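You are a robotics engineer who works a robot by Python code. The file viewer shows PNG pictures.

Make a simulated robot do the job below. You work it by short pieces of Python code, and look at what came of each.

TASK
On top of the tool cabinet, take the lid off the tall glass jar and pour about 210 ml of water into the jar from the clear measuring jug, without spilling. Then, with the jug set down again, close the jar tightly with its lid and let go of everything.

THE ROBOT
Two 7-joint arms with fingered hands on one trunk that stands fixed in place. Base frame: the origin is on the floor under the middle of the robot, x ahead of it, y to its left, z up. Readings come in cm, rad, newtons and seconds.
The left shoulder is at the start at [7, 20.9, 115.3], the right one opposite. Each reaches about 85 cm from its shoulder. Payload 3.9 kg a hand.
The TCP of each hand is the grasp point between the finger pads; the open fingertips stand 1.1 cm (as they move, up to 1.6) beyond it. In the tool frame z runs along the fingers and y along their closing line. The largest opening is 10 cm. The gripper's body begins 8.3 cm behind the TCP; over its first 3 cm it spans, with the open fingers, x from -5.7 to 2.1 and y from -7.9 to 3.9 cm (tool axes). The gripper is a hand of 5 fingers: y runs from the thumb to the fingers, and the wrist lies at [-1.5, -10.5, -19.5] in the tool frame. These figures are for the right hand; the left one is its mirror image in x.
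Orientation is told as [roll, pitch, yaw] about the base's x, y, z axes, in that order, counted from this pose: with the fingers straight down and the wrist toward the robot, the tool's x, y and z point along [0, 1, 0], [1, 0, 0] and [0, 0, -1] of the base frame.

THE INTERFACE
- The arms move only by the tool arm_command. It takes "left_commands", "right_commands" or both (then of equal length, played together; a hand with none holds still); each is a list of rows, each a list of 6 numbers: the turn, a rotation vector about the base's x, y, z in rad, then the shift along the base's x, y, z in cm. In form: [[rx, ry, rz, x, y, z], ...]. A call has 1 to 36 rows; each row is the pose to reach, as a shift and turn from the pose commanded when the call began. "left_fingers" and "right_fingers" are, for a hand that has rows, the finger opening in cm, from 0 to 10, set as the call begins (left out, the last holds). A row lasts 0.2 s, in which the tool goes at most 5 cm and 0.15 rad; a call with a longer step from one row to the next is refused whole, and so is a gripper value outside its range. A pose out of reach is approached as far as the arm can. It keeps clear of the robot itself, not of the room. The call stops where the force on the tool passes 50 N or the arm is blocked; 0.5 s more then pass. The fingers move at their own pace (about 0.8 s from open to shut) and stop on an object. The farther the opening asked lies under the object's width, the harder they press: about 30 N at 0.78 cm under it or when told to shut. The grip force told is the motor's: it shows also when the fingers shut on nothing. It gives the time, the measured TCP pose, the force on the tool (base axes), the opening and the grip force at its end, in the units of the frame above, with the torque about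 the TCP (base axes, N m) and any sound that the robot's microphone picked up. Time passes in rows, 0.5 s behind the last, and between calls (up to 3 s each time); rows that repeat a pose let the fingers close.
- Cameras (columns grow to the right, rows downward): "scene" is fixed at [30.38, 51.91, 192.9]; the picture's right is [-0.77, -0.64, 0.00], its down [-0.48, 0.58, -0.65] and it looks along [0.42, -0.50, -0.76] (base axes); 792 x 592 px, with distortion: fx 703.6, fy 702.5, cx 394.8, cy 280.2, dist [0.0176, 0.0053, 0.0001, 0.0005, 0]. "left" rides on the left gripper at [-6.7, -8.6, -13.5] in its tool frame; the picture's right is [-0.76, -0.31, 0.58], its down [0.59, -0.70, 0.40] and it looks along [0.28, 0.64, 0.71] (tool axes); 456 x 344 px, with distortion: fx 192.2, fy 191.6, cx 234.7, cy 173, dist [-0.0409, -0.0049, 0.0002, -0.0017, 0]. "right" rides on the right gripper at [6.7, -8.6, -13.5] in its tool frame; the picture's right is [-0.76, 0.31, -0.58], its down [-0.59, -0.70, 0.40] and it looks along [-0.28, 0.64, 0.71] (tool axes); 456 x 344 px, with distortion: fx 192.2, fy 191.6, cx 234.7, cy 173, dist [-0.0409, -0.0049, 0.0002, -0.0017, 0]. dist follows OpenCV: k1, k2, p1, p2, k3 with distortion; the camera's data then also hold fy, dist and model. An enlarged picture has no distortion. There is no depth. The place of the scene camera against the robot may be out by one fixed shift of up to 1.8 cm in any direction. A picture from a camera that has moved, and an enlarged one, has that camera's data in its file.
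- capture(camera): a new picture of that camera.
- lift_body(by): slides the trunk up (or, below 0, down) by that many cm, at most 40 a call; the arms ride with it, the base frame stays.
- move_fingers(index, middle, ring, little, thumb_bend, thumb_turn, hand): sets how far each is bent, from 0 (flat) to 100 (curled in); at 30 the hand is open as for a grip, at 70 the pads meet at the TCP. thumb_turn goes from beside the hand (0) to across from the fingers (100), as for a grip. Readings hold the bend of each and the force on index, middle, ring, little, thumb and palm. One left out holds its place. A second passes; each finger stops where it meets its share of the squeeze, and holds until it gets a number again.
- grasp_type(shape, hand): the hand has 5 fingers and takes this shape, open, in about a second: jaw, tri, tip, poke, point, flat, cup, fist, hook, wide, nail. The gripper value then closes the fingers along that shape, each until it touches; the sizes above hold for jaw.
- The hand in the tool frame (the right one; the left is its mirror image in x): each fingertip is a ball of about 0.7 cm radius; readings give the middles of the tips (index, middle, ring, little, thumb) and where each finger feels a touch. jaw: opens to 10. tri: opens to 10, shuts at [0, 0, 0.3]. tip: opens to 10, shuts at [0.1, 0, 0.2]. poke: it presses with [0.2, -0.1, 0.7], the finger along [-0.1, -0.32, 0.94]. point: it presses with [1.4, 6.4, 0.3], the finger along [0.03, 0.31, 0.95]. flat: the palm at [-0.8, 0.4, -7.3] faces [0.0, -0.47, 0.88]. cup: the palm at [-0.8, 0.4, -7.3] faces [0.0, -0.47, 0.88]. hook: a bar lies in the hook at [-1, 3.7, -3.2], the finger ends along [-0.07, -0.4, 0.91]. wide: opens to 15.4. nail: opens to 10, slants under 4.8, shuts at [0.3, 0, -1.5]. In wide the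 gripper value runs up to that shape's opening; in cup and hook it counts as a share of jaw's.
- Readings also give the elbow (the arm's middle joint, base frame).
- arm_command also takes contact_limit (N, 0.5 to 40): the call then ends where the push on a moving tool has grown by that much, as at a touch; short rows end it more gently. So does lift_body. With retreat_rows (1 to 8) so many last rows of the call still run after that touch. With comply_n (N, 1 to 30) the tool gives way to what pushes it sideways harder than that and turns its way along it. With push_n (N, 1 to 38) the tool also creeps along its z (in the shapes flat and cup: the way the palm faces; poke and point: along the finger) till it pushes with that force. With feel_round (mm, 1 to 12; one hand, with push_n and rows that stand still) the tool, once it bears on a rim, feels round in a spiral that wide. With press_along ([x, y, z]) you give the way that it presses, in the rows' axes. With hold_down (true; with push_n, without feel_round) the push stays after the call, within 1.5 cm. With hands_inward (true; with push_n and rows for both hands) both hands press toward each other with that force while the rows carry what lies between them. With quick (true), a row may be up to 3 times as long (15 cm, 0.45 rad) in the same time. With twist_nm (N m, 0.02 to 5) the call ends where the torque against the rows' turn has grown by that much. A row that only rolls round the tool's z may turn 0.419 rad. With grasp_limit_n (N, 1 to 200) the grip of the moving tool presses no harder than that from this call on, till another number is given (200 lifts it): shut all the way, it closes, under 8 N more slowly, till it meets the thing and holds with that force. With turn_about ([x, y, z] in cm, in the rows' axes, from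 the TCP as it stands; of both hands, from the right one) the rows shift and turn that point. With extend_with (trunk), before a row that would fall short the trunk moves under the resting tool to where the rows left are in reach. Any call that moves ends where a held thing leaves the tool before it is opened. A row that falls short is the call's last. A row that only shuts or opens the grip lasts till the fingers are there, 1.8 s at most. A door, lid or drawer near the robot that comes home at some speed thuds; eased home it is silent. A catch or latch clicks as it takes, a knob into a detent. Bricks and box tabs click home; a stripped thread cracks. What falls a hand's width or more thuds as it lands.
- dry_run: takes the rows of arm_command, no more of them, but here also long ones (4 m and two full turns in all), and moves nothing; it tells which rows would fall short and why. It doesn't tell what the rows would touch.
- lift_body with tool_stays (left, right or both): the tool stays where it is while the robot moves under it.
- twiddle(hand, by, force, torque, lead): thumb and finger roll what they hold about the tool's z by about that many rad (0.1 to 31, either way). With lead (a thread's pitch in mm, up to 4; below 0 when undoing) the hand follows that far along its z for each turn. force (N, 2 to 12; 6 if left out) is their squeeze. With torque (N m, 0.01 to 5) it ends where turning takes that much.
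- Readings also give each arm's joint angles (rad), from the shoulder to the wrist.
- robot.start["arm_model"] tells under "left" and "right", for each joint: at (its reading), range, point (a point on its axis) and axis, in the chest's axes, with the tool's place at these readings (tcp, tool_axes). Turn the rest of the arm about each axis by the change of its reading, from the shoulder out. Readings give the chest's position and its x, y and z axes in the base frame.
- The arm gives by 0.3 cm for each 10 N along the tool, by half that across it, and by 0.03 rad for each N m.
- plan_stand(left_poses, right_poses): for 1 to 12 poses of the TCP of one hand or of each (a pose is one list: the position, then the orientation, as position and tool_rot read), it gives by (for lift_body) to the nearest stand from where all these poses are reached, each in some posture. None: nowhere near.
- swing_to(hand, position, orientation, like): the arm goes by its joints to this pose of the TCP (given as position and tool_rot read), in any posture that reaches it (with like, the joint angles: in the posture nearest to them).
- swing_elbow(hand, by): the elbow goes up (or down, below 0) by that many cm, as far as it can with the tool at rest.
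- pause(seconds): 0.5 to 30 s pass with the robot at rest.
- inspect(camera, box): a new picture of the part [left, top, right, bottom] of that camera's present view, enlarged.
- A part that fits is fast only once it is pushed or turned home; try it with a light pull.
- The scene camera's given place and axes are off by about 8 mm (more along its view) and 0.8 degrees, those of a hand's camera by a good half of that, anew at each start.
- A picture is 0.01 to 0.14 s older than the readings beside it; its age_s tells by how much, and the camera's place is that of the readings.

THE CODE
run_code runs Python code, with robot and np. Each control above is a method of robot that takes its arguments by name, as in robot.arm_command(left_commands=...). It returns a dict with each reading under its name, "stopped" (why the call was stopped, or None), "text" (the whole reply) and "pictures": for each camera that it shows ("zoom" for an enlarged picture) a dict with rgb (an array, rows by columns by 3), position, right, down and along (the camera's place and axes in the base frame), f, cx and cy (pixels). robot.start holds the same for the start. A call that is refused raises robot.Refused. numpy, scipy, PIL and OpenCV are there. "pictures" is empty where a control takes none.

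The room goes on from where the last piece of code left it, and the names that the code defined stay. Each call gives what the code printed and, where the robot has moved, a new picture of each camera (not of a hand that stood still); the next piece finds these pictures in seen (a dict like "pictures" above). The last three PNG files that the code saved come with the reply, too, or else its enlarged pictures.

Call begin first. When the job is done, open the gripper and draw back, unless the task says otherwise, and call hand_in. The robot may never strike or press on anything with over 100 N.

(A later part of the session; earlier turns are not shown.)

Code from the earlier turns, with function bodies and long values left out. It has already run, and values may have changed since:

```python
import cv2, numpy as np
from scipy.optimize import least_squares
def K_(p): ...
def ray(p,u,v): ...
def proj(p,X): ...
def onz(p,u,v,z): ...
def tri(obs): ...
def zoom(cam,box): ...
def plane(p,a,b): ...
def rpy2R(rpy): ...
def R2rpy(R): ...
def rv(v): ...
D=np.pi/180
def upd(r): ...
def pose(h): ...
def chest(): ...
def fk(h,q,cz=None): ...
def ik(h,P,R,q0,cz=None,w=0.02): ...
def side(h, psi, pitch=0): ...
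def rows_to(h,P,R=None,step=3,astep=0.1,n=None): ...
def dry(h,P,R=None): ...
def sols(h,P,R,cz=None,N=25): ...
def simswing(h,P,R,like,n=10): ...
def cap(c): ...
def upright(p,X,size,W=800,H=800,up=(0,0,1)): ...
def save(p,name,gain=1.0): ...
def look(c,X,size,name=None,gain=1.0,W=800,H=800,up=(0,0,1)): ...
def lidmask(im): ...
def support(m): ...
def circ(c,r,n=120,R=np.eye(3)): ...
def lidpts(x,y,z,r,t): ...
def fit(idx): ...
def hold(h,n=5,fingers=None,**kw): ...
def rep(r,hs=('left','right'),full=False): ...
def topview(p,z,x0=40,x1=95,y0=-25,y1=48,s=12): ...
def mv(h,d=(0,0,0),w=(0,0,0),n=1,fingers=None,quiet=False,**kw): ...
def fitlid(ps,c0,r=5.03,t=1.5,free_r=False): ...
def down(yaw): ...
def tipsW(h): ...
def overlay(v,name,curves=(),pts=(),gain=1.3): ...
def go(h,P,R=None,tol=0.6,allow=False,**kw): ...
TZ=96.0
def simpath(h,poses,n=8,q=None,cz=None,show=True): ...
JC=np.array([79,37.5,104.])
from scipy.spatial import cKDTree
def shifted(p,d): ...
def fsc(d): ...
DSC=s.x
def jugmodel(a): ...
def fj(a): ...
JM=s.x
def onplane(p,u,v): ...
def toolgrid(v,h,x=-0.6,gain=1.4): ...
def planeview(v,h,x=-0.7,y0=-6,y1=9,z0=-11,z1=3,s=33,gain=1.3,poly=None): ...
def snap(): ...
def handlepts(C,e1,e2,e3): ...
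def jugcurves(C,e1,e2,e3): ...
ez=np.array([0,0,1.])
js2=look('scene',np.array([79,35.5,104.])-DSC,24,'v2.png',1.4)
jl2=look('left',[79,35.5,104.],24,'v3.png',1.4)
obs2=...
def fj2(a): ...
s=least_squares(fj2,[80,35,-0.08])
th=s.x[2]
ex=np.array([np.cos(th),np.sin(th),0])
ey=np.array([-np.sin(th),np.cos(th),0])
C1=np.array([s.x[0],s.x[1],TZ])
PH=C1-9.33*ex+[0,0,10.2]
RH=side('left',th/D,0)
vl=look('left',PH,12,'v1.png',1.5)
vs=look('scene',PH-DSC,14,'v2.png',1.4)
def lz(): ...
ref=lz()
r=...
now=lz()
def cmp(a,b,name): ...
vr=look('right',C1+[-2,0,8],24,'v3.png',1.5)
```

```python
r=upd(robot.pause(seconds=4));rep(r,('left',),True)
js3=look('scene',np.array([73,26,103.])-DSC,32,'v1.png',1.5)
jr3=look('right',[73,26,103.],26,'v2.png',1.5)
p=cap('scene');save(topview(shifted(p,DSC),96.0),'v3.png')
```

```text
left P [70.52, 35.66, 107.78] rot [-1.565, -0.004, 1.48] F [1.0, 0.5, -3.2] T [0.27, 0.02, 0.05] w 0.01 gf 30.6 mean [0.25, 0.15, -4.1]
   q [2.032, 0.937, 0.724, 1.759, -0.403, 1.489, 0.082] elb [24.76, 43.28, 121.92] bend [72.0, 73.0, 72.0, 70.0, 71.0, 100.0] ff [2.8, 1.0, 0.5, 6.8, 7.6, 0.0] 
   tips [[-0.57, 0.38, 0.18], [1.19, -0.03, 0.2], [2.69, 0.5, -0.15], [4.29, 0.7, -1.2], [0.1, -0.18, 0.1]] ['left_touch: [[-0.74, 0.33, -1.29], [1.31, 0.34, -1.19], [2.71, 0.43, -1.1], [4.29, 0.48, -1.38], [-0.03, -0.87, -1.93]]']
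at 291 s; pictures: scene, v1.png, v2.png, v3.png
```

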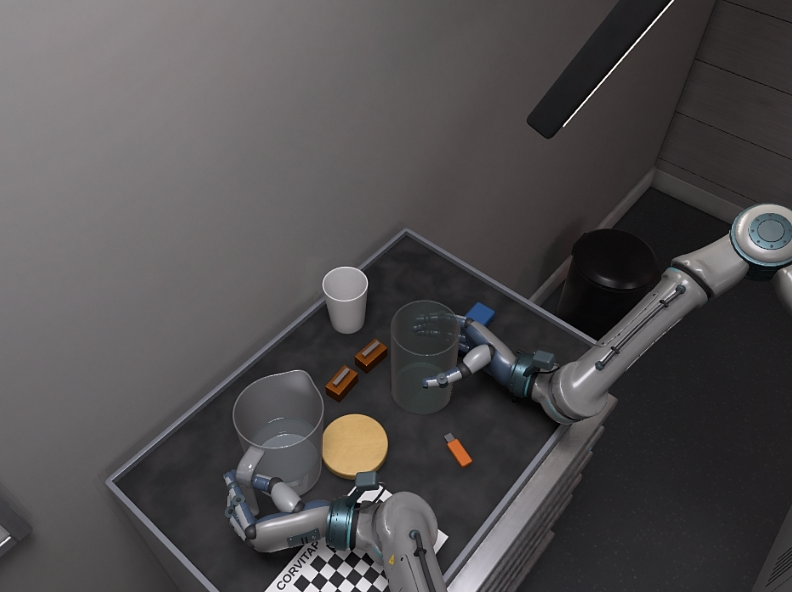

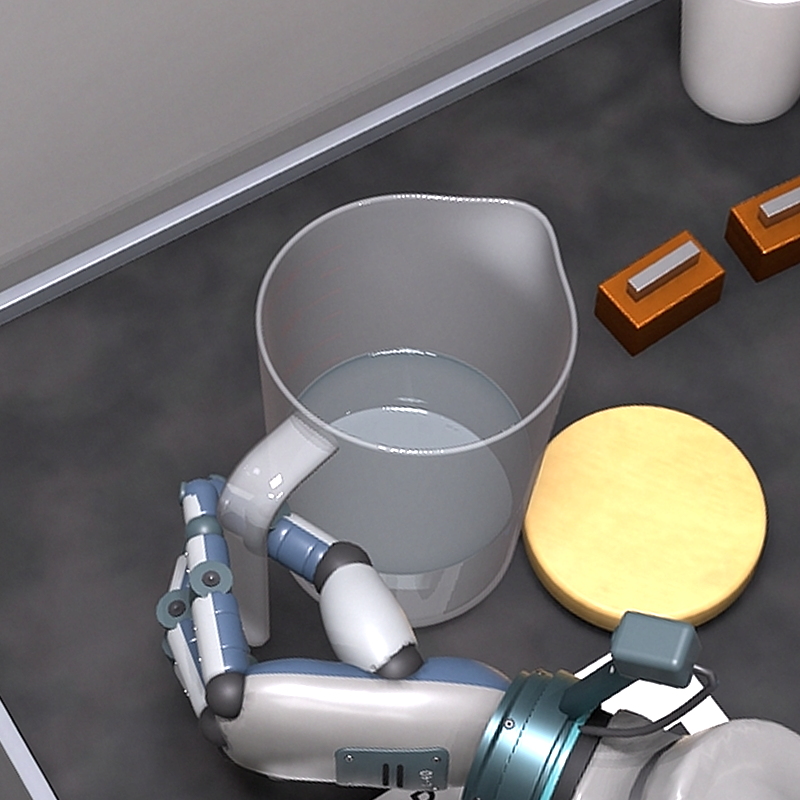

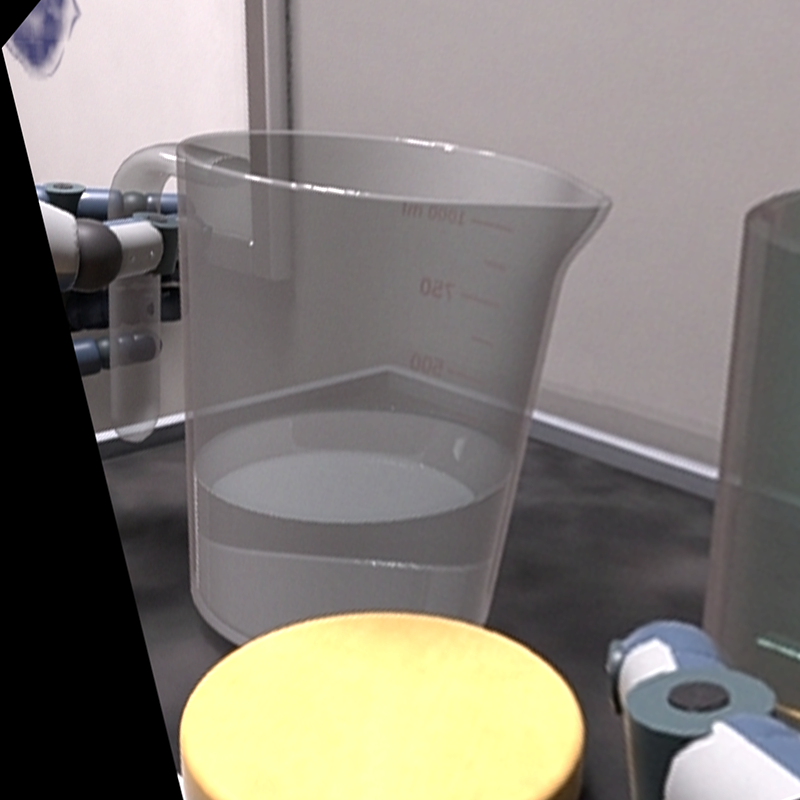

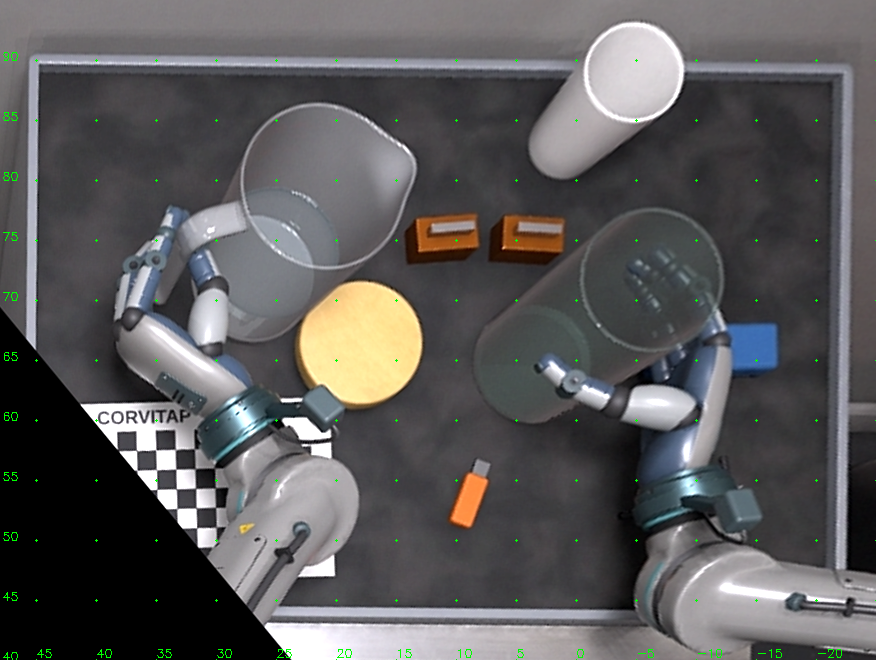

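```python
r=mv('left',[0,0.5,-1.2],n=12,contact_limit=7);r=upd(robot.pause(seconds=1.5));rep(r,('left',),True)
r=hold('left',5,1.6);rep(r,('left',),True)
js3=look('scene',np.array([72,29,103.])-DSC,26,'v1.png',1.5)
jr3=look('right',[72,28,103.],26,'v2.png',1.5)
jl3=look('left',[72,30,104.],26,'v3.png',1.5)
```

```text
left P [70.54, 36.19, 106.7] rot [-1.571, -0.001, 1.479] F [0.1, -0.1, -3.2] T [0.31, -0.04, 0.02] w 0.01 gf 29.7 mean None
left P [70.57, 36.19, 106.67] rot [-1.571, 0.008, 1.478] F [-0.3, 0.6, -1.5] T [0.1, -0.12, -0.02] w 0.01 gf 30.0 mean [0.1, -0.03, -1.92]
   q [2.009, 0.941, 0.719, 1.747, -0.422, 1.48, 0.122] elb [24.96, 42.93, 121.69] bend [72.0, 74.0, 72.0, 71.0, 70.0, 100.0] ff [5.8, 2.2, 0.1, 3.5, 5.3, 0.0] 
   tips [[-0.65, 0.43, 0.15], [1.11, -0.23, 0.22], [2.65, 0.38, -0.22], [4.19, 0.62, -1.22], [-0.04, -0.07, 0.12]] ['left_touch: [[-0.83, 0.4, -1.35], [1.11, 0.21, -1.13], -, [4.17, 0.29, -1.39], [0.1, -0.76, -1.8]]']
left P [70.46, 36.2, 106.66] rot [-1.563, 0.001, 1.478] F [-0.6, -0.8, -0.8] T [0.03, 0.0, -0.02] w 1.6 gf 0.0 mean [-0.12, 0.26, -0.31]
   q [2.012, 0.941, 0.716, 1.751, -0.419, 1.48, 0.113] elb [24.66, 42.82, 121.42] bend [64.0, 64.0, 64.0, 64.0, 64.0, 100.0] ff [0.0, 0.0, 0.1, 0.1, 0.0, 0.1] 
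   tips [[-0.54, 1.51, 0.41], [1.04, 1.37, 0.39], [2.69, 1.67, 0.02], [4.24, 1.71, -1.08], [0.01, -1.69, 0.33]] []
at 298 s; pictures: scene, left, v1.png, v2.png, v3.png
```

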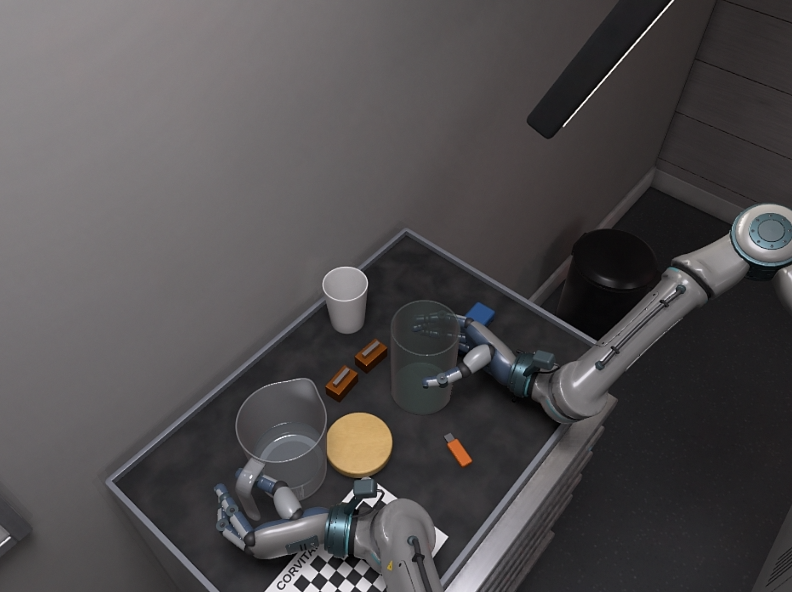

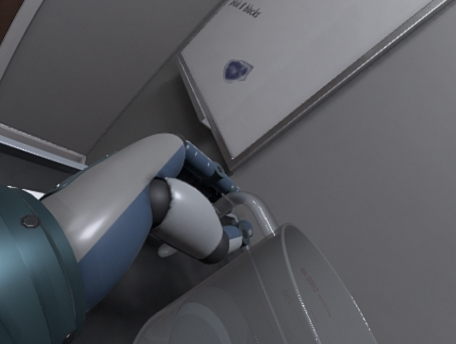

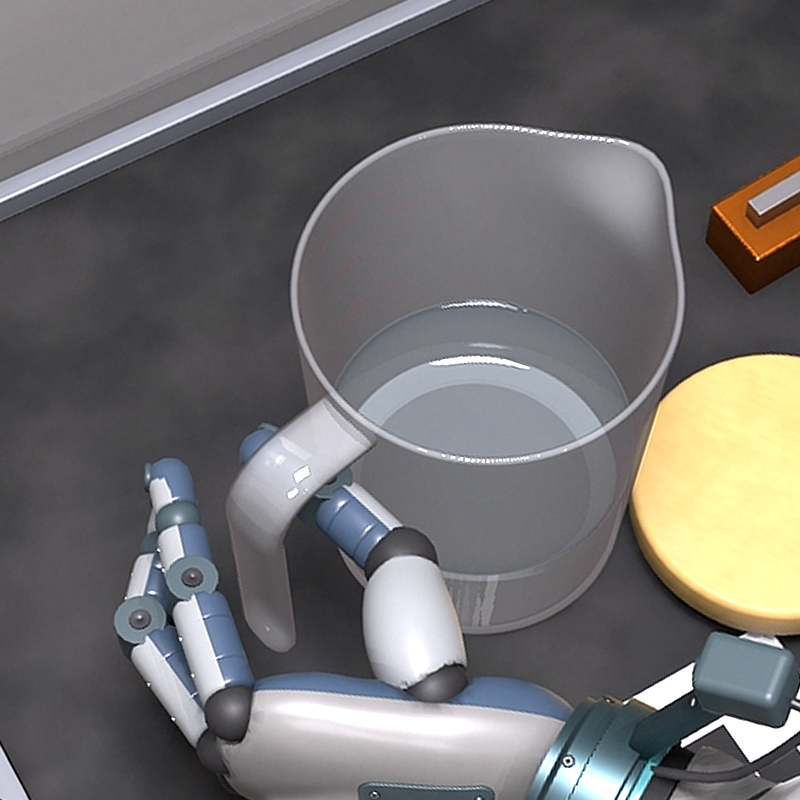

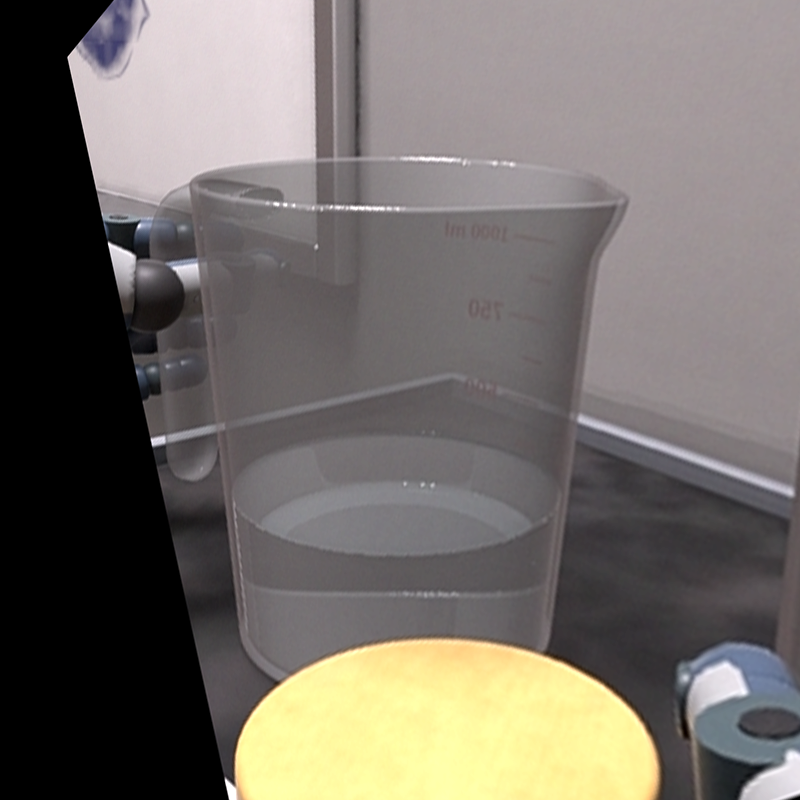

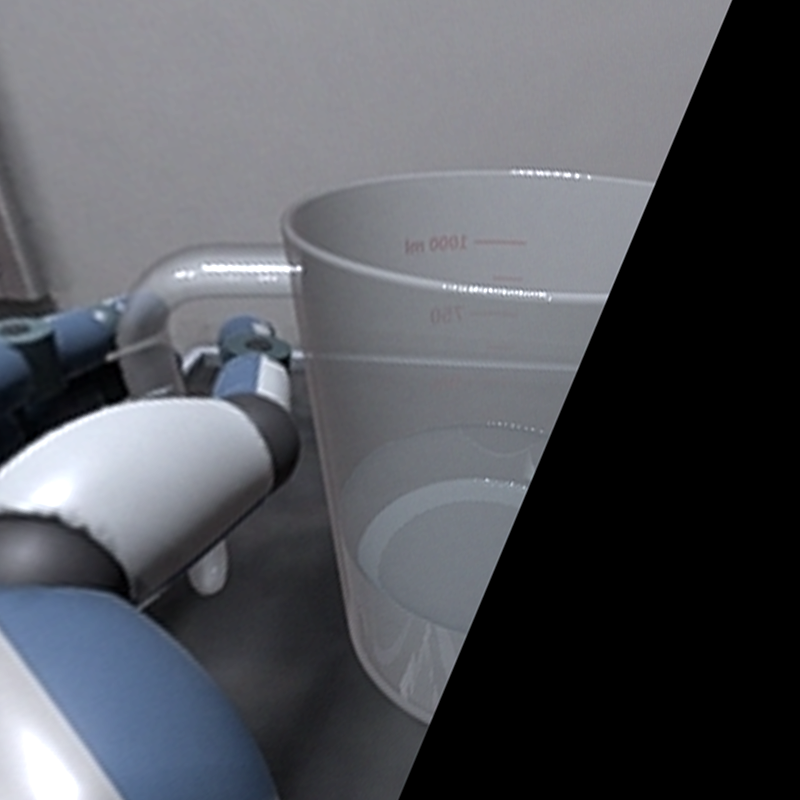

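```python
def jug_pts(C,R):
    t=np.linspace(-np.pi,np.pi,721);rr=5.9+1.16*np.exp(-(t/0.33)**2)
    rim=C+np.stack([rr*np.cos(t),rr*np.sin(t),0*t+14.39],1)@R.T
    bot=C+np.stack([5.06*np.cos(t),5.06*np.sin(t),0*t+0.1],1)@R.T
    return rim,bot,rim[360]
DS=DSC+JM[13:16];DR=JM[7:10];DL=JM[10:13]
def fitjug(obs,C,R,upright_only=True):
    def un(a):
        if upright_only:return C+[a[0],a[1],0],rv([0,0,a[2]])@R
        return C+a[:3],rv(a[3:6])@R
    def f(a):
        Cc,Rc=un(a);rim,bot,tip=jug_pts(Cc,Rc);out=[]
        for p,rp,bp,ex_ in obs:
            k=np.linalg.norm(p['position']-Cc-7*Rc[:,2])/p['f']
            if rp:out+=list(cKDTree(proj(p,rim)).query(rp)[0]*k)
            if bp:out+=list(cKDTree(proj(p,bot)).query(bp)[0]*k)
            for loc,uv in ex_:out+=list((proj(p,Cc+Rc@np.array(loc))[0]-uv)*k)
        return np.array(out)
    s=least_squares(f,np.zeros(3 if upright_only else 6));print('rms',np.sqrt(np.mean(s.fun**2)),np.abs(s.fun).max());return un(s.x)
ATT=(-5.65,0,13.3);HEND=(-9.25,0,3.0);TIP=(7.06,0,14.39)
C2,RJ2=fitjug([(shifted(js3,DS),[(294,290),(682,290),(490,461),(350,412),(620,415),(470,126),(350,180)],[(480,633),(570,598)],[(ATT,(350,420)),(HEND,(277,640)),(TIP,(650,155))]),
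  (shifted(jr3,DR),[(191,182),(400,209),(400,157)],[(241,655)],[(TIP,(625,197)),(HEND,(190,476))]),
  (shifted(jl3,DL),[(282,222),(570,173),(560,297)],[(365,675),(420,718)],[(HEND,(208,590))])],np.array([70,26.5,TZ]),rv([0,0,-85*D]))
th2=np.arctan2(RJ2[1,0],RJ2[0,0]);print(C2,th2/D)
p,R=pose('left');print('jug centre in tool',(C2+[0,0,10.6]-p)@R,'handle',(C2+RJ2@[-9.33,0,10.6]-p)@R)
ls=look('scene',np.array([65,17.5,98])-DSC,16,'v1.png');fitlid([shifted(ls,DSC)],[65,17.5,98.4],r=4.93)
```

```text
rms 0.1279986581155331 0.3007403889183411
[70.61 26.65 96.  ] -74.92139057259529
jug centre in tool [ 0.06 -9.49  1.04] handle [ 0.08 -0.75 -2.21]
lid [64.79 18.53 99.53] rms 0.044
at 298 s; pictures: v1.png
```

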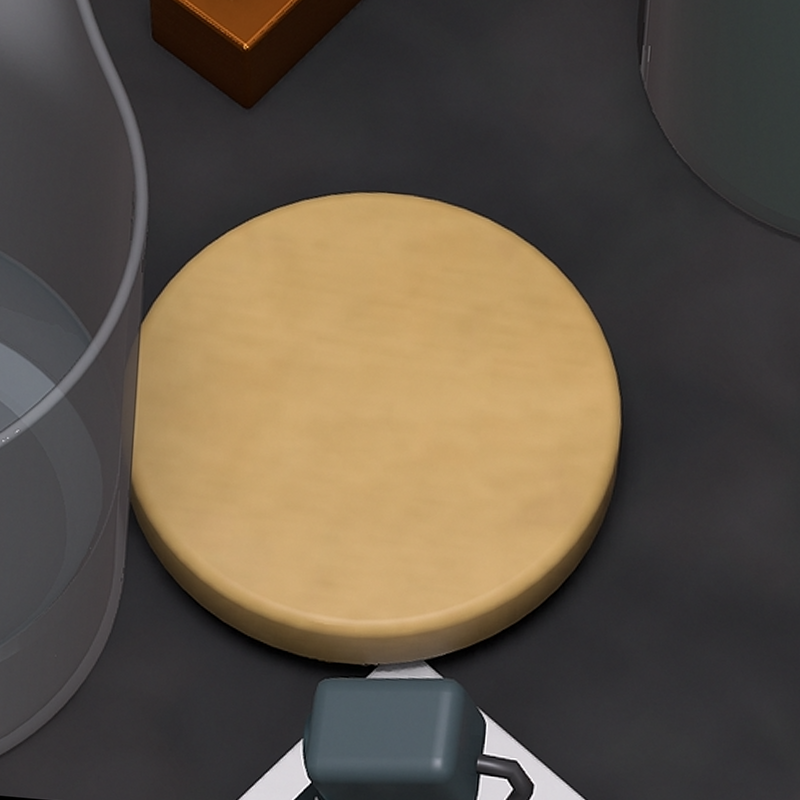

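```python
r=upd(robot.move_fingers(hand='left',index=45,middle=45,ring=45,little=45));rep(r,('left',),True)
p,R=pose('left');d=-(0.35*R[:,1]+0.94*R[:,2])
r=go('left',p+3.5*d,R,step=0.3,contact_limit=2.5,allow=True)
if not r['stopped']:
    r=go('left',p+3.5*d-5*R[:,2]+[0,0,1],R,step=0.7,contact_limit=3,allow=True)
js3=look('scene',np.array([68,29,103.])-DSC,30,'v1.png',1.5)
```

```text
left P [70.46, 36.2, 106.67] rot [-1.563, 0.001, 1.478] F [0.2, -0.1, 0.0] T [-0.01, -0.03, 0.02] w 3.94 gf 0.0 mean [0.02, 0.03, 0.41]
   q [2.012, 0.941, 0.716, 1.751, -0.419, 1.48, 0.113] elb [24.66, 42.82, 121.42] bend [45.0, 45.0, 45.0, 45.0, 50.0, 100.0] ff [0.1, 0.0, 0.1, 0.0, 0.1, 0.0] 
   tips [[-0.55, 3.81, 0.35], [1.15, 3.75, 0.34], [2.73, 3.73, 0.04], [4.28, 4.0, -1.32], [0.01, -1.69, 0.33]] []
left P [67.05, 35.16, 106.73] rot [-1.563, 0.001, 1.48] F [-0.1, 1.0, 0.2] T [0.02, 0.01, -0.01] w 3.94 gf 0.1 mean None
left P [62.04, 35.96, 107.7] rot [-1.563, 0.001, 1.478] F [-0.2, -0.6, -0.2] T [-0.03, 0.02, -0.01] w 3.94 gf 0.1 mean None
at 304 s; pictures: scene, left, v1.png
```

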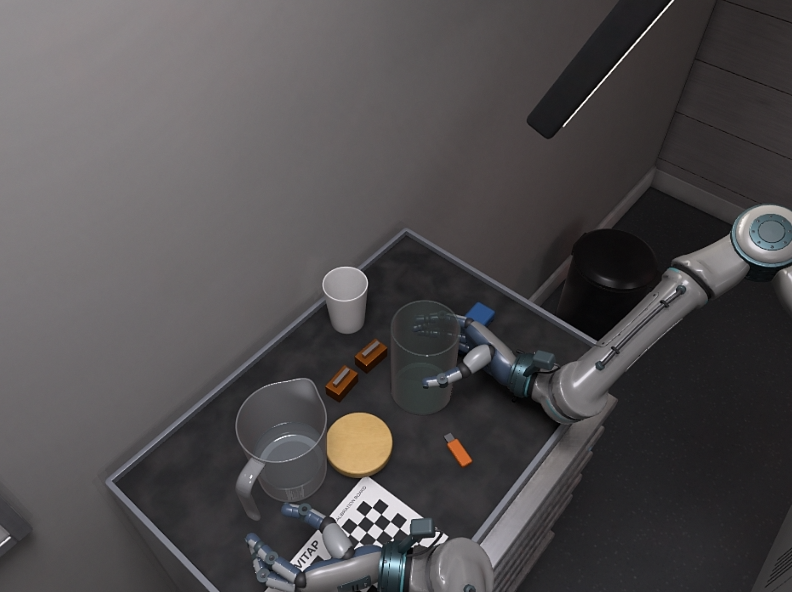

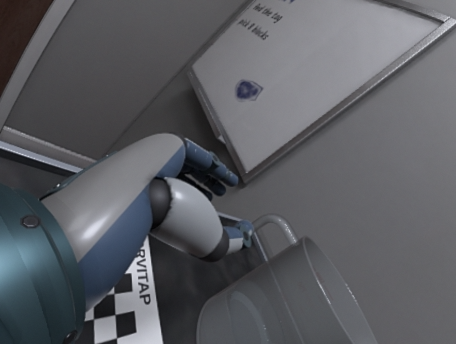

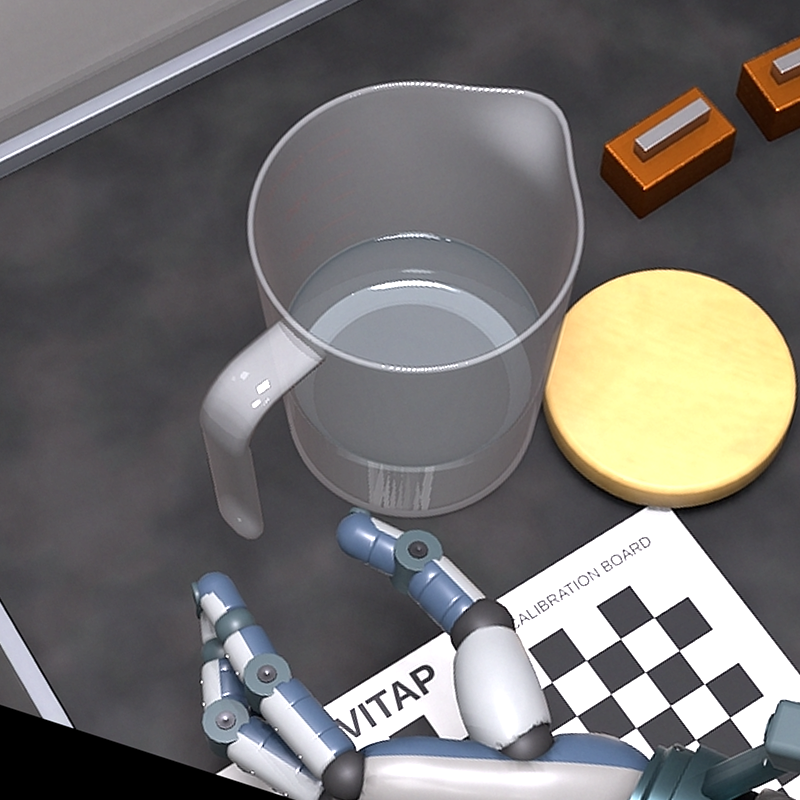

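```python
PJ1,RJ1=pose('right')
r=go('right',PJ1+[0,0,5],RJ1,step=0.6)
r=go('right',PJ1+[2,-14,5],RJ1,step=1.2)
r=upd(robot.pause(seconds=20));rep(r);WJAR=-r['right_mean force'][2]
RB=side('left',th2/D+90,7);zb=np.array([np.cos(th2+np.pi/2),np.sin(th2+np.pi/2),0])
PB=C2+[0,0,7.6]+0.8*RB[:,2];Ppre=PB-11.5*zb+[0,0,1.5];print(PB,Ppre)
q=simpath('left',[([58,34,108],side('left',-3,3)),(Ppre,RB),(PB,RB)],n=3)
r=go('left',[58,34,108],side('left',-3,3),step=1,contact_limit=4)
r=go('left',Ppre,RB,step=1,astep=0.04,contact_limit=4)
r=upd(robot.grasp_type(shape='wide',hand='left'));r=hold('left',5,13.2);rep(r,('left',),True)
```

```text
right P [64.4, 3.83, 111.32] rot [1.47, 0.002, -0.725] F [1.3, 1.4, -3.9] T [0.02, 0.01, 0.01] w 10.3 gf 30.1 mean None
right P [66.42, -9.86, 111.6] rot [1.471, -0.009, -0.723] F [0.1, -0.1, -4.3] T [0.02, -0.04, 0.0] w 10.27 gf 29.9 mean None
left P [62.23, 35.82, 107.55] rot [-1.563, 0.001, 1.478] F [-0.8, 0.1, 0.1] T [-0.01, 0.0, 0.01] w 3.94 gf 0.1 mean [0.04, -0.02, -0.05]
right P [66.41, -9.85, 111.59] rot [1.47, -0.007, -0.723] F [0.7, -0.5, -3.8] T [-0.04, 0.03, -0.03] w 10.27 gf 30.4 mean [0.0, 0.02, -3.83]
[ 71.38  26.86 103.5 ] [ 60.28  23.87 105.  ]
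[ 2.23  1.22  0.59  2.16 -0.58  1.7  -0.12] e0.00 elb [ 17.67  47.25 120.18] wr [ 40.52  26.27 106.71]
[ 2.26  1.24  0.58  2.22 -0.59  1.76 -0.17] e0.00 elb [ 17.13  47.47 120.1 ] wr [ 39.22  25.4  107.12]
[ 2.28  1.25  0.56  2.27 -0.6   1.82 -0.23] e0.00 elb [ 16.66  47.65 120.04] wr [ 37.93  24.52 107.53]
[ 2.19  0.96  0.64  2.21 -0.52  2.12 -0.24] e0.00 elb [ 23.03  43.45 123.44] wr [ 39.79  19.09 107.01]
[ 2.11  0.72  0.71  2.1  -0.42  2.34 -0.27] e0.00 elb [ 27.83  38.36 124.99] wr [ 41.86  13.78 106.47]
[ 2.05  0.51  0.77  1.95 -0.32  2.49 -0.32] e0.00 elb [ 31.19  33.11 125.31] wr [ 44.15   8.63 105.9 ]
[ 1.97  0.53  0.82  1.81 -0.31  2.36 -0.31] e0.00 elb [ 31.79  33.4  123.31] wr [ 47.85   9.63 105.4 ]
[ 1.89  0.52  0.88  1.66 -0.29  2.23 -0.3 ] e0.00 elb [ 32.47  33.18 121.36] wr [ 51.55  10.63 104.9 ]
[ 1.8   0.5   0.94  1.48 -0.26  2.09 -0.28] e0.00 elb [ 33.22  32.42 119.42] wr [ 55.25  11.62 104.4 ]
left P [57.91, 34.02, 108.12] rot [-1.523, 0.002, 1.52] F [-0.5, 0.0, 0.5] T [0.0, 0.03, 0.0] w 3.94 gf 0.1 mean None
left P [60.38, 23.88, 105.03] rot [-1.446, -0.003, 1.833] F [-0.1, -0.4, 1.0] T [0.02, -0.03, 0.0] w 3.94 gf 0.0 mean None
left P [60.38, 23.89, 105.01] rot [-1.446, -0.003, 1.833] F [0.1, 0.2, -0.7] T [0.01, -0.02, 0.03] w 13.05 gf 0.2 mean [0.19, 0.11, 0.14]
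   q [2.058, 0.504, 0.766, 1.951, -0.304, 2.484, -0.305] elb [31.21, 32.84, 125.18] bend [20.0, 21.0, 19.0, 12.0, 0.0, 100.0] ff [0.0, 0.0, 0.1, 0.1, 0.0, 0.0] 
   tips [[-0.61, 7.19, -0.98], [1.08, 7.26, -0.7], [2.65, 7.48, -1.05], [4.39, 6.75, -3.11], [-0.02, -7.45, -0.52]] []
at 338 s; pictures: scene, right, left
```

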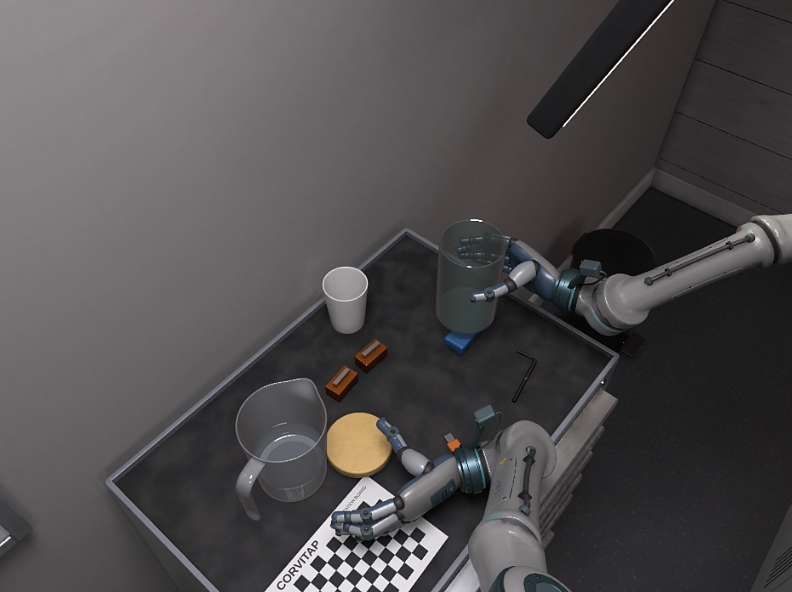

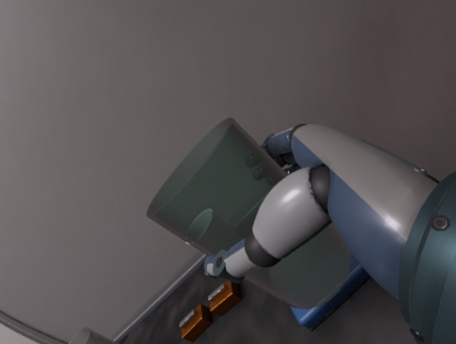

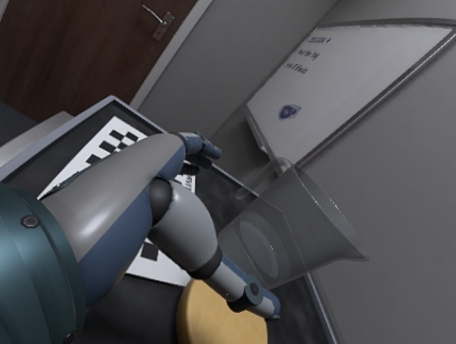

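```python
def jc(C,R):
    rim,bot,tip=jug_pts(C,R);return [rim[::5],bot[::5]]+handlepts(C,R[:,0],R[:,1],R[:,2])
r=go('left',PB-4.5*zb+[0,0,0.4],RB,step=0.6,contact_limit=3)
vl=look('left',C2+[0,0,8],26);overlay(shifted(vl,DL),'v1.png',jc(C2,RJ2),tipsW('left'),1.5)
vs=look('scene',C2+[-2,1,7]-DSC,26);overlay(shifted(vs,DS),'v2.png',jc(C2,RJ2),tipsW('left'),1.4)
```

```text
left P [66.9, 25.58, 103.91] rot [-1.446, -0.003, 1.831] F [-0.3, 0.3, -0.4] T [0.0, 0.02, -0.01] w 13.06 gf 0.1 mean None
at 342 s; pictures: scene, left, v1.png, v2.png
```

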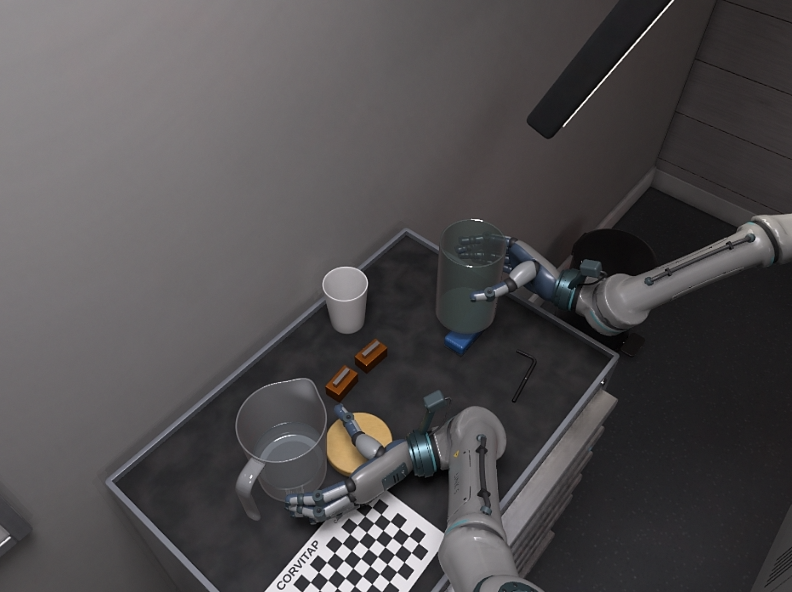

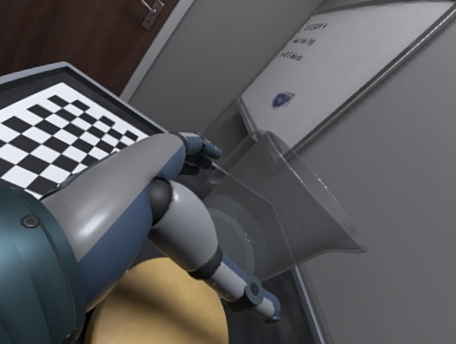

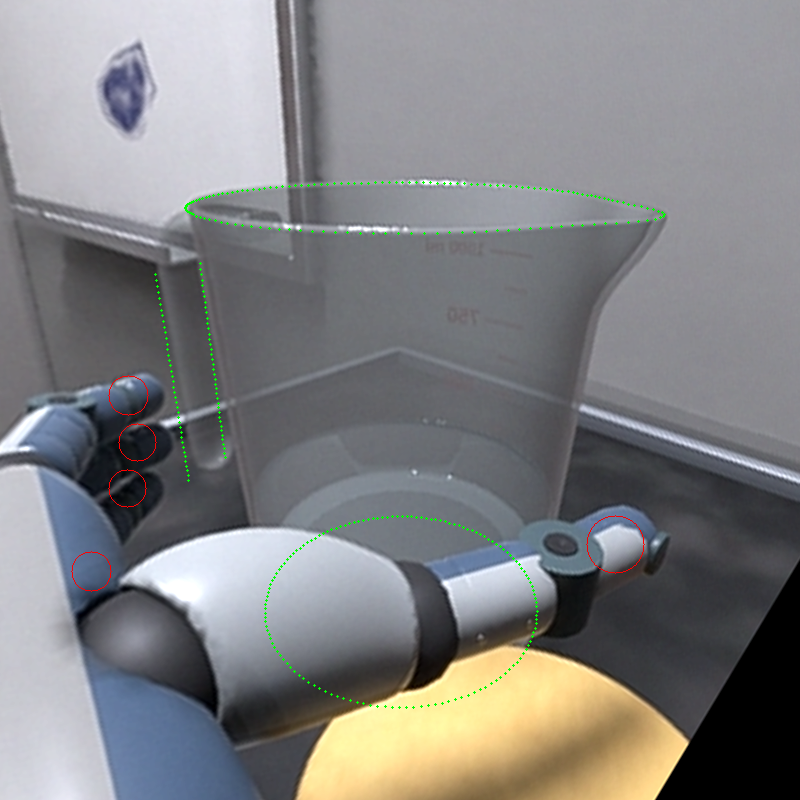

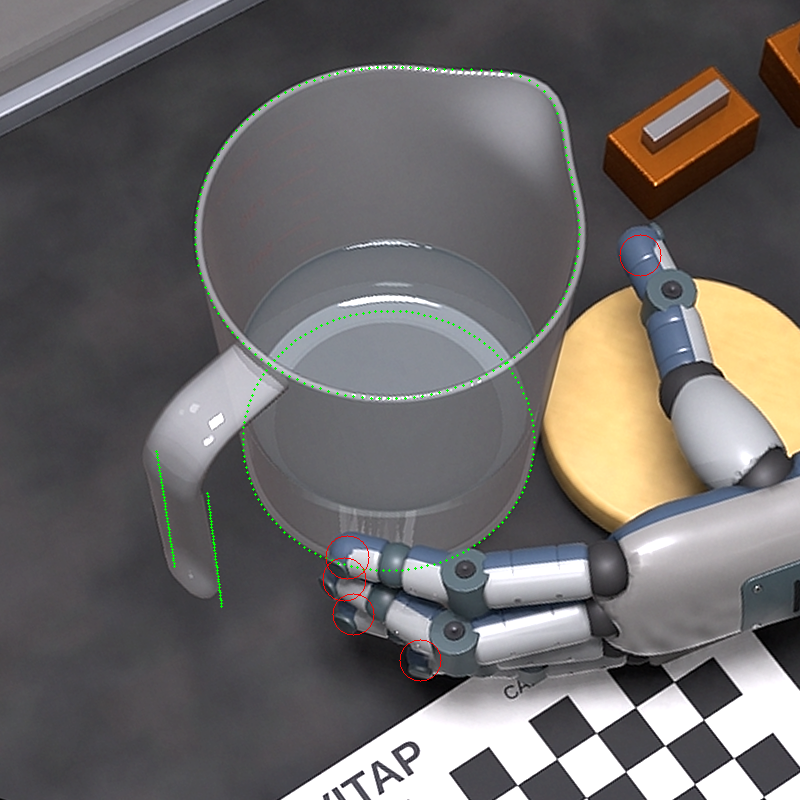

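```python
r=go('left',PB,RB,step=0.25,contact_limit=2.5,allow=True);rep(r,('left',),True)
vs=look('scene',C2+[-2,1,7]-DSC,26);overlay(shifted(vs,DS),'v1.png',jc(C2,RJ2),tipsW('left'),1.4)
r=hold('left',8,0,grasp_limit_n=5);rep(r,('left',),True)
vs=look('scene',C2+[-2,1,7]-DSC,26);overlay(shifted(vs,DS),'v2.png',jc(C2,RJ2),tipsW('left'),1.4)
```

```text
left P [71.4, 27.0, 103.46] rot [-1.451, 0.008, 1.834] F [-0.5, -0.1, 0.3] T [-0.02, 0.01, 0.04] w 13.04 gf 0.1 mean None
left P [71.4, 27.0, 103.46] rot [-1.451, 0.008, 1.834] F [-0.5, -0.1, 0.3] T [-0.02, 0.01, 0.04] w 13.04 gf 0.1 mean None
   q [1.792, 0.499, 0.949, 1.477, -0.262, 2.089, -0.276] elb [33.47, 32.71, 119.28] bend [20.0, 21.0, 19.0, 13.0, 0.0, 100.0] ff [0.0, 0.0, 0.0, 0.0, 1.0, 0.0] 
   tips [[-0.61, 7.19, -0.98], [1.08, 7.26, -0.7], [2.65, 7.48, -1.05], [4.39, 6.75, -3.11], [0.14, -7.39, -0.52]] ['left_touch: [-, -, -, -, [0.45, -3.74, -4.59]]']
left P [71.65, 27.03, 103.31] rot [-1.45, 0.002, 1.835] F [-1.4, 0.1, 0.1] T [0.12, 0.02, 0.04] w 11.39 gf 4.6 mean [-0.62, -0.27, 0.28]
   q [1.791, 0.497, 0.946, 1.475, -0.265, 2.091, -0.278] elb [33.47, 32.71, 119.28] bend [26.0, 28.0, 26.0, 29.0, 0.0, 100.0] ff [2.6, 3.2, 0.2, 1.2, 7.1, 0.0] 
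   tips [[-0.56, 6.55, -0.58], [1.1, 5.98, 0.16], [2.73, 6.41, -0.29], [4.32, 5.52, -2.08], [0.02, -6.7, -0.17]] ['left_touch: [[-0.86, 5.29, -2.43], [0.99, 5.49, -0.01], -, [4.34, 4.01, -3.53], [-0.14, -6.07, -0.68]]']
at 348 s; pictures: scene, left, v1.png, v2.png
```

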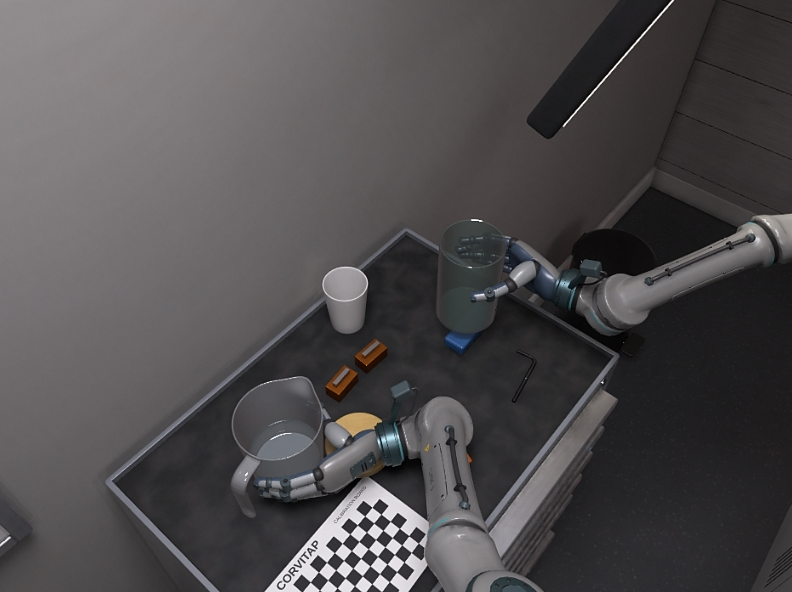

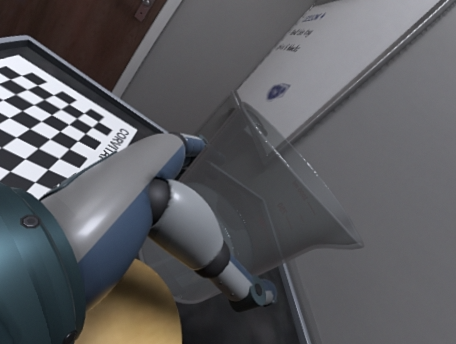

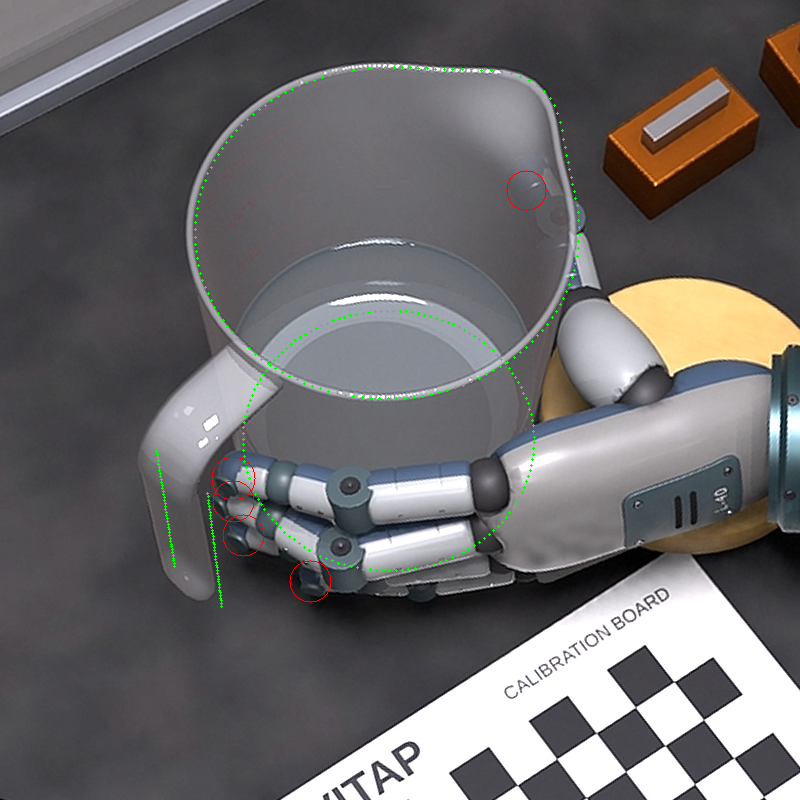

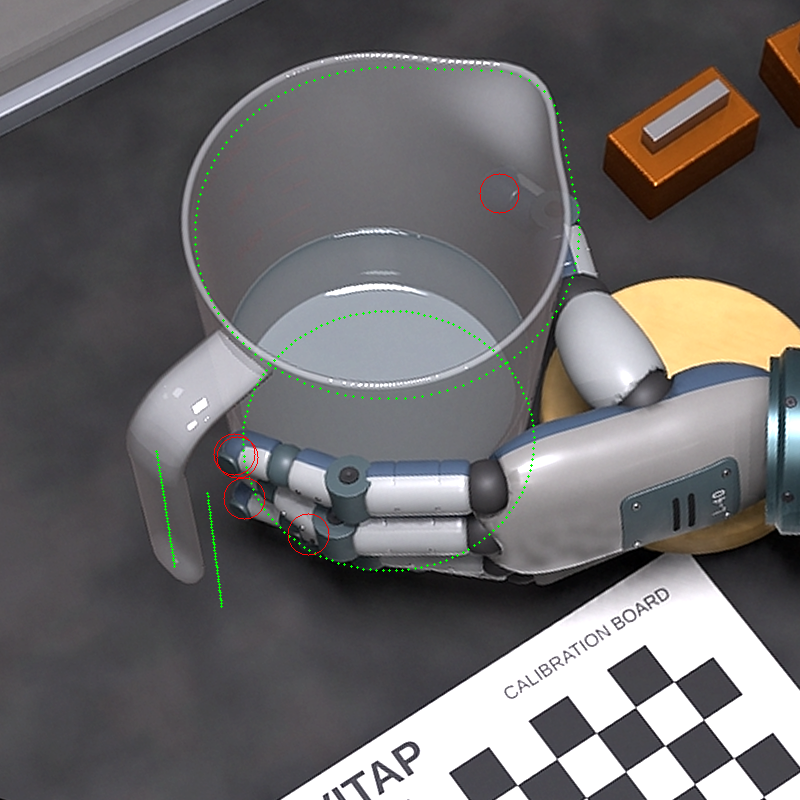

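```python
r=hold('left',5,0,grasp_limit_n=12);rep(r,('left',),True)
r=hold('left',5,0,grasp_limit_n=22);rep(r,('left',),True)
PG,RG=pose('left')
def lz(): return zoom('left',[170,70,400,320])
ref=lz()
r=mv('left',[0,0,0.4],n=3,quiet=True);r=upd(robot.pause(seconds=1.5));rep(r,('left',),True)
now=lz();cmp(ref,now,'v1.png')
```

```text
left P [71.68, 27.03, 103.31] rot [-1.45, 0.0, 1.835] F [-1.4, -0.3, -0.2] T [0.17, 0.09, 0.02] w 11.23 gf 11.9 mean [-1.03, 0.26, 0.11]
   q [1.791, 0.497, 0.944, 1.475, -0.264, 2.091, -0.278] elb [33.47, 32.71, 119.28] bend [27.0, 29.0, 28.0, 30.0, 3.0, 99.0] ff [7.4, 5.5, 2.8, 1.3, 16.3, 0.1] 
   tips [[-0.65, 6.25, -0.53], [1.14, 6.03, 0.38], [2.83, 6.16, -0.19], [4.3, 5.39, -2.17], [-0.03, -6.63, -0.12]] ['left_touch: [[-0.84, 5.36, -2.42], [1.2, 5.47, -0.03], [2.85, 5.08, -1.84], [4.42, 4.06, -3.38], [-0.05, -6.09, -0.59]]']
left P [71.66, 27.0, 103.32] rot [-1.451, 0.002, 1.833] F [-0.4, 0.8, 0.3] T [0.16, 0.0, -0.02] w 11.03 gf 21.9 mean [-0.39, 0.57, -0.11]
   q [1.792, 0.496, 0.944, 1.475, -0.265, 2.093, -0.278] elb [33.47, 32.71, 119.28] bend [27.0, 29.0, 28.0, 32.0, 4.0, 98.0] ff [12.1, 7.6, 5.4, 0.4, 24.1, 0.1] 
   tips [[-0.6, 6.21, -0.45], [1.09, 5.88, 0.29], [2.82, 6.12, -0.12], [4.28, 5.23, -1.89], [-0.03, -6.63, -0.12]] ['left_touch: [[-0.84, 5.18, -2.27], [1.07, 5.47, 0.08], [2.8, 4.98, -1.8], [4.19, 4.83, -1.78], [-0.12, -6.04, -0.56]]']
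left P [71.55, 27.0, 103.74] rot [-1.45, 0.007, 1.835] F [-0.5, -0.5, -5.7] T [-0.02, -0.02, -0.01] w 11.1 gf 22.5 mean [-0.07, -0.23, -5.21]
   q [1.799, 0.501, 0.949, 1.478, -0.26, 2.089, -0.281] elb [33.17, 32.42, 119.43] bend [27.0, 29.0, 28.0, 31.0, 5.0, 99.0] ff [12.8, 8.5, 5.1, 0.0, 26.0, 0.1] 
   tips [[-0.51, 6.12, -0.48], [1.21, 5.88, 0.28], [2.77, 6.09, -0.21], [4.35, 5.56, -2.17], [0.01, -6.6, 0.05]] ['left_touch: [[-0.74, 5.31, -2.28], [1.15, 5.44, -0.08], [2.8, 5.03, -2.02], -, [-0.01, -6.08, -0.63]]']
at 353 s; pictures: scene, left, v1.png
```

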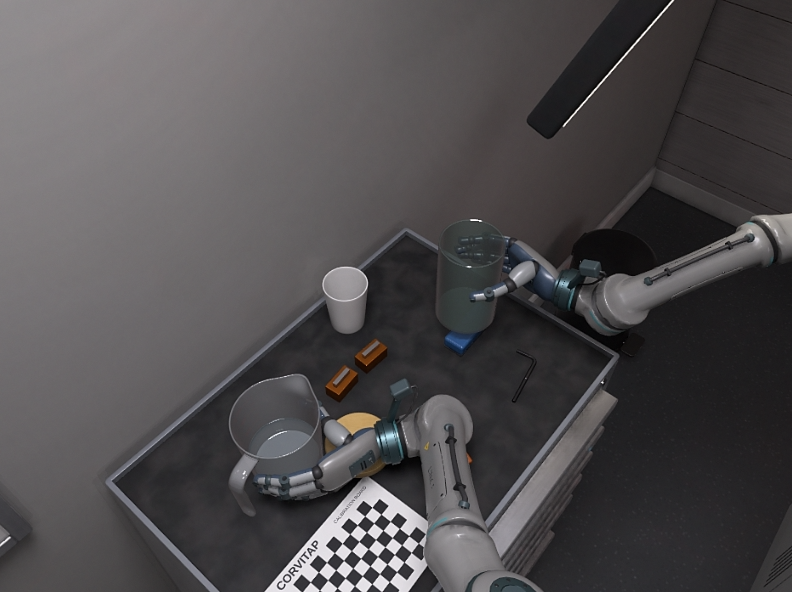

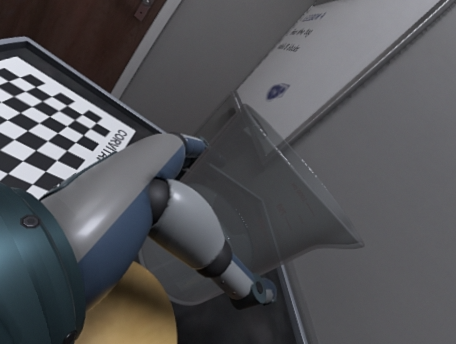

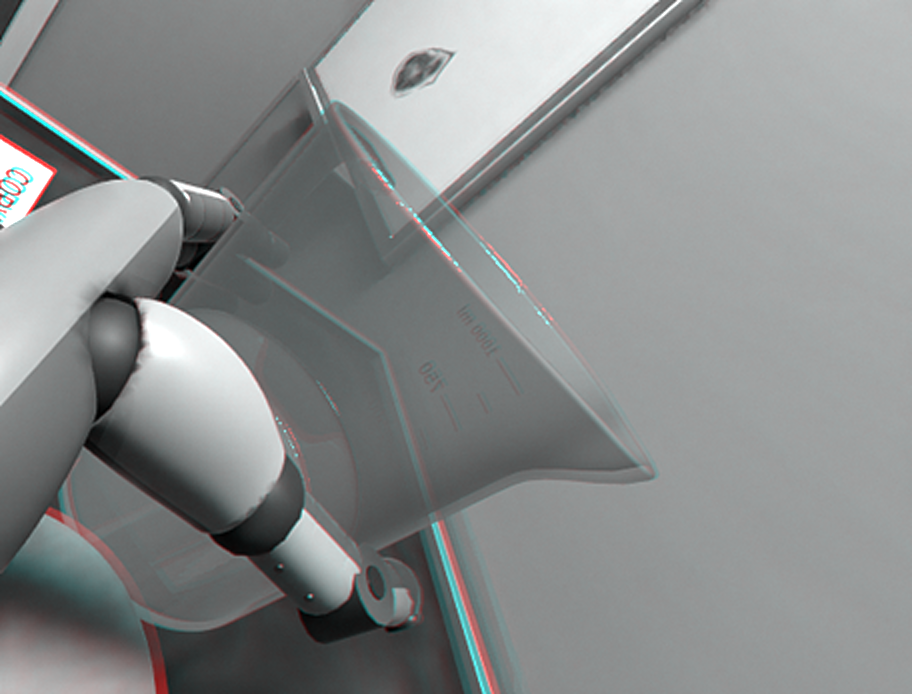

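```python
r=mv('left',[0.6,0.6,1.2],n=6,quiet=True);r=upd(robot.pause(seconds=2));r=upd(robot.pause(seconds=25));rep(r,('left',),True)
W0=-r['left_mean force'][2];WJ0=-r['right_mean force'][2];print(W0,WJ0)
now=lz();cmp(ref,now,'v1.png')
p,R=pose('left');Cg=p-[0,0,7.35]
jl4=look('left',Cg+[0,0,9],26,'v2.png',1.5);js4=look('scene',Cg+[0,0,7]-DSC,26,'v3.png',1.4)
```

```text
left P [72.0, 27.65, 105.09] rot [-1.45, 0.007, 1.835] F [-0.1, -0.4, -4.8] T [-0.04, -0.03, 0.02] w 11.01 gf 22.5 mean [-0.03, -0.05, -4.98]
   q [1.82, 0.517, 0.958, 1.477, -0.246, 2.066, -0.297] elb [32.92, 32.93, 119.97] bend [29.0, 29.0, 29.0, 30.0, 4.0, 99.0] ff [10.4, 9.9, 9.0, 0.0, 28.7, 0.0] 
   tips [[-0.62, 6.12, -0.37], [1.18, 5.84, 0.49], [2.73, 6.05, -0.15], [4.35, 5.56, -2.17], [0.23, -6.66, -0.07]] ['left_touch: [[-0.72, 5.21, -2.28], [1.06, 5.4, 0.15], [2.82, 4.89, -1.74], -, [0.08, -6.2, -0.64]]']
4.98 3.84
at 382 s; pictures: scene, left, v1.png, v2.png, v3.png
```

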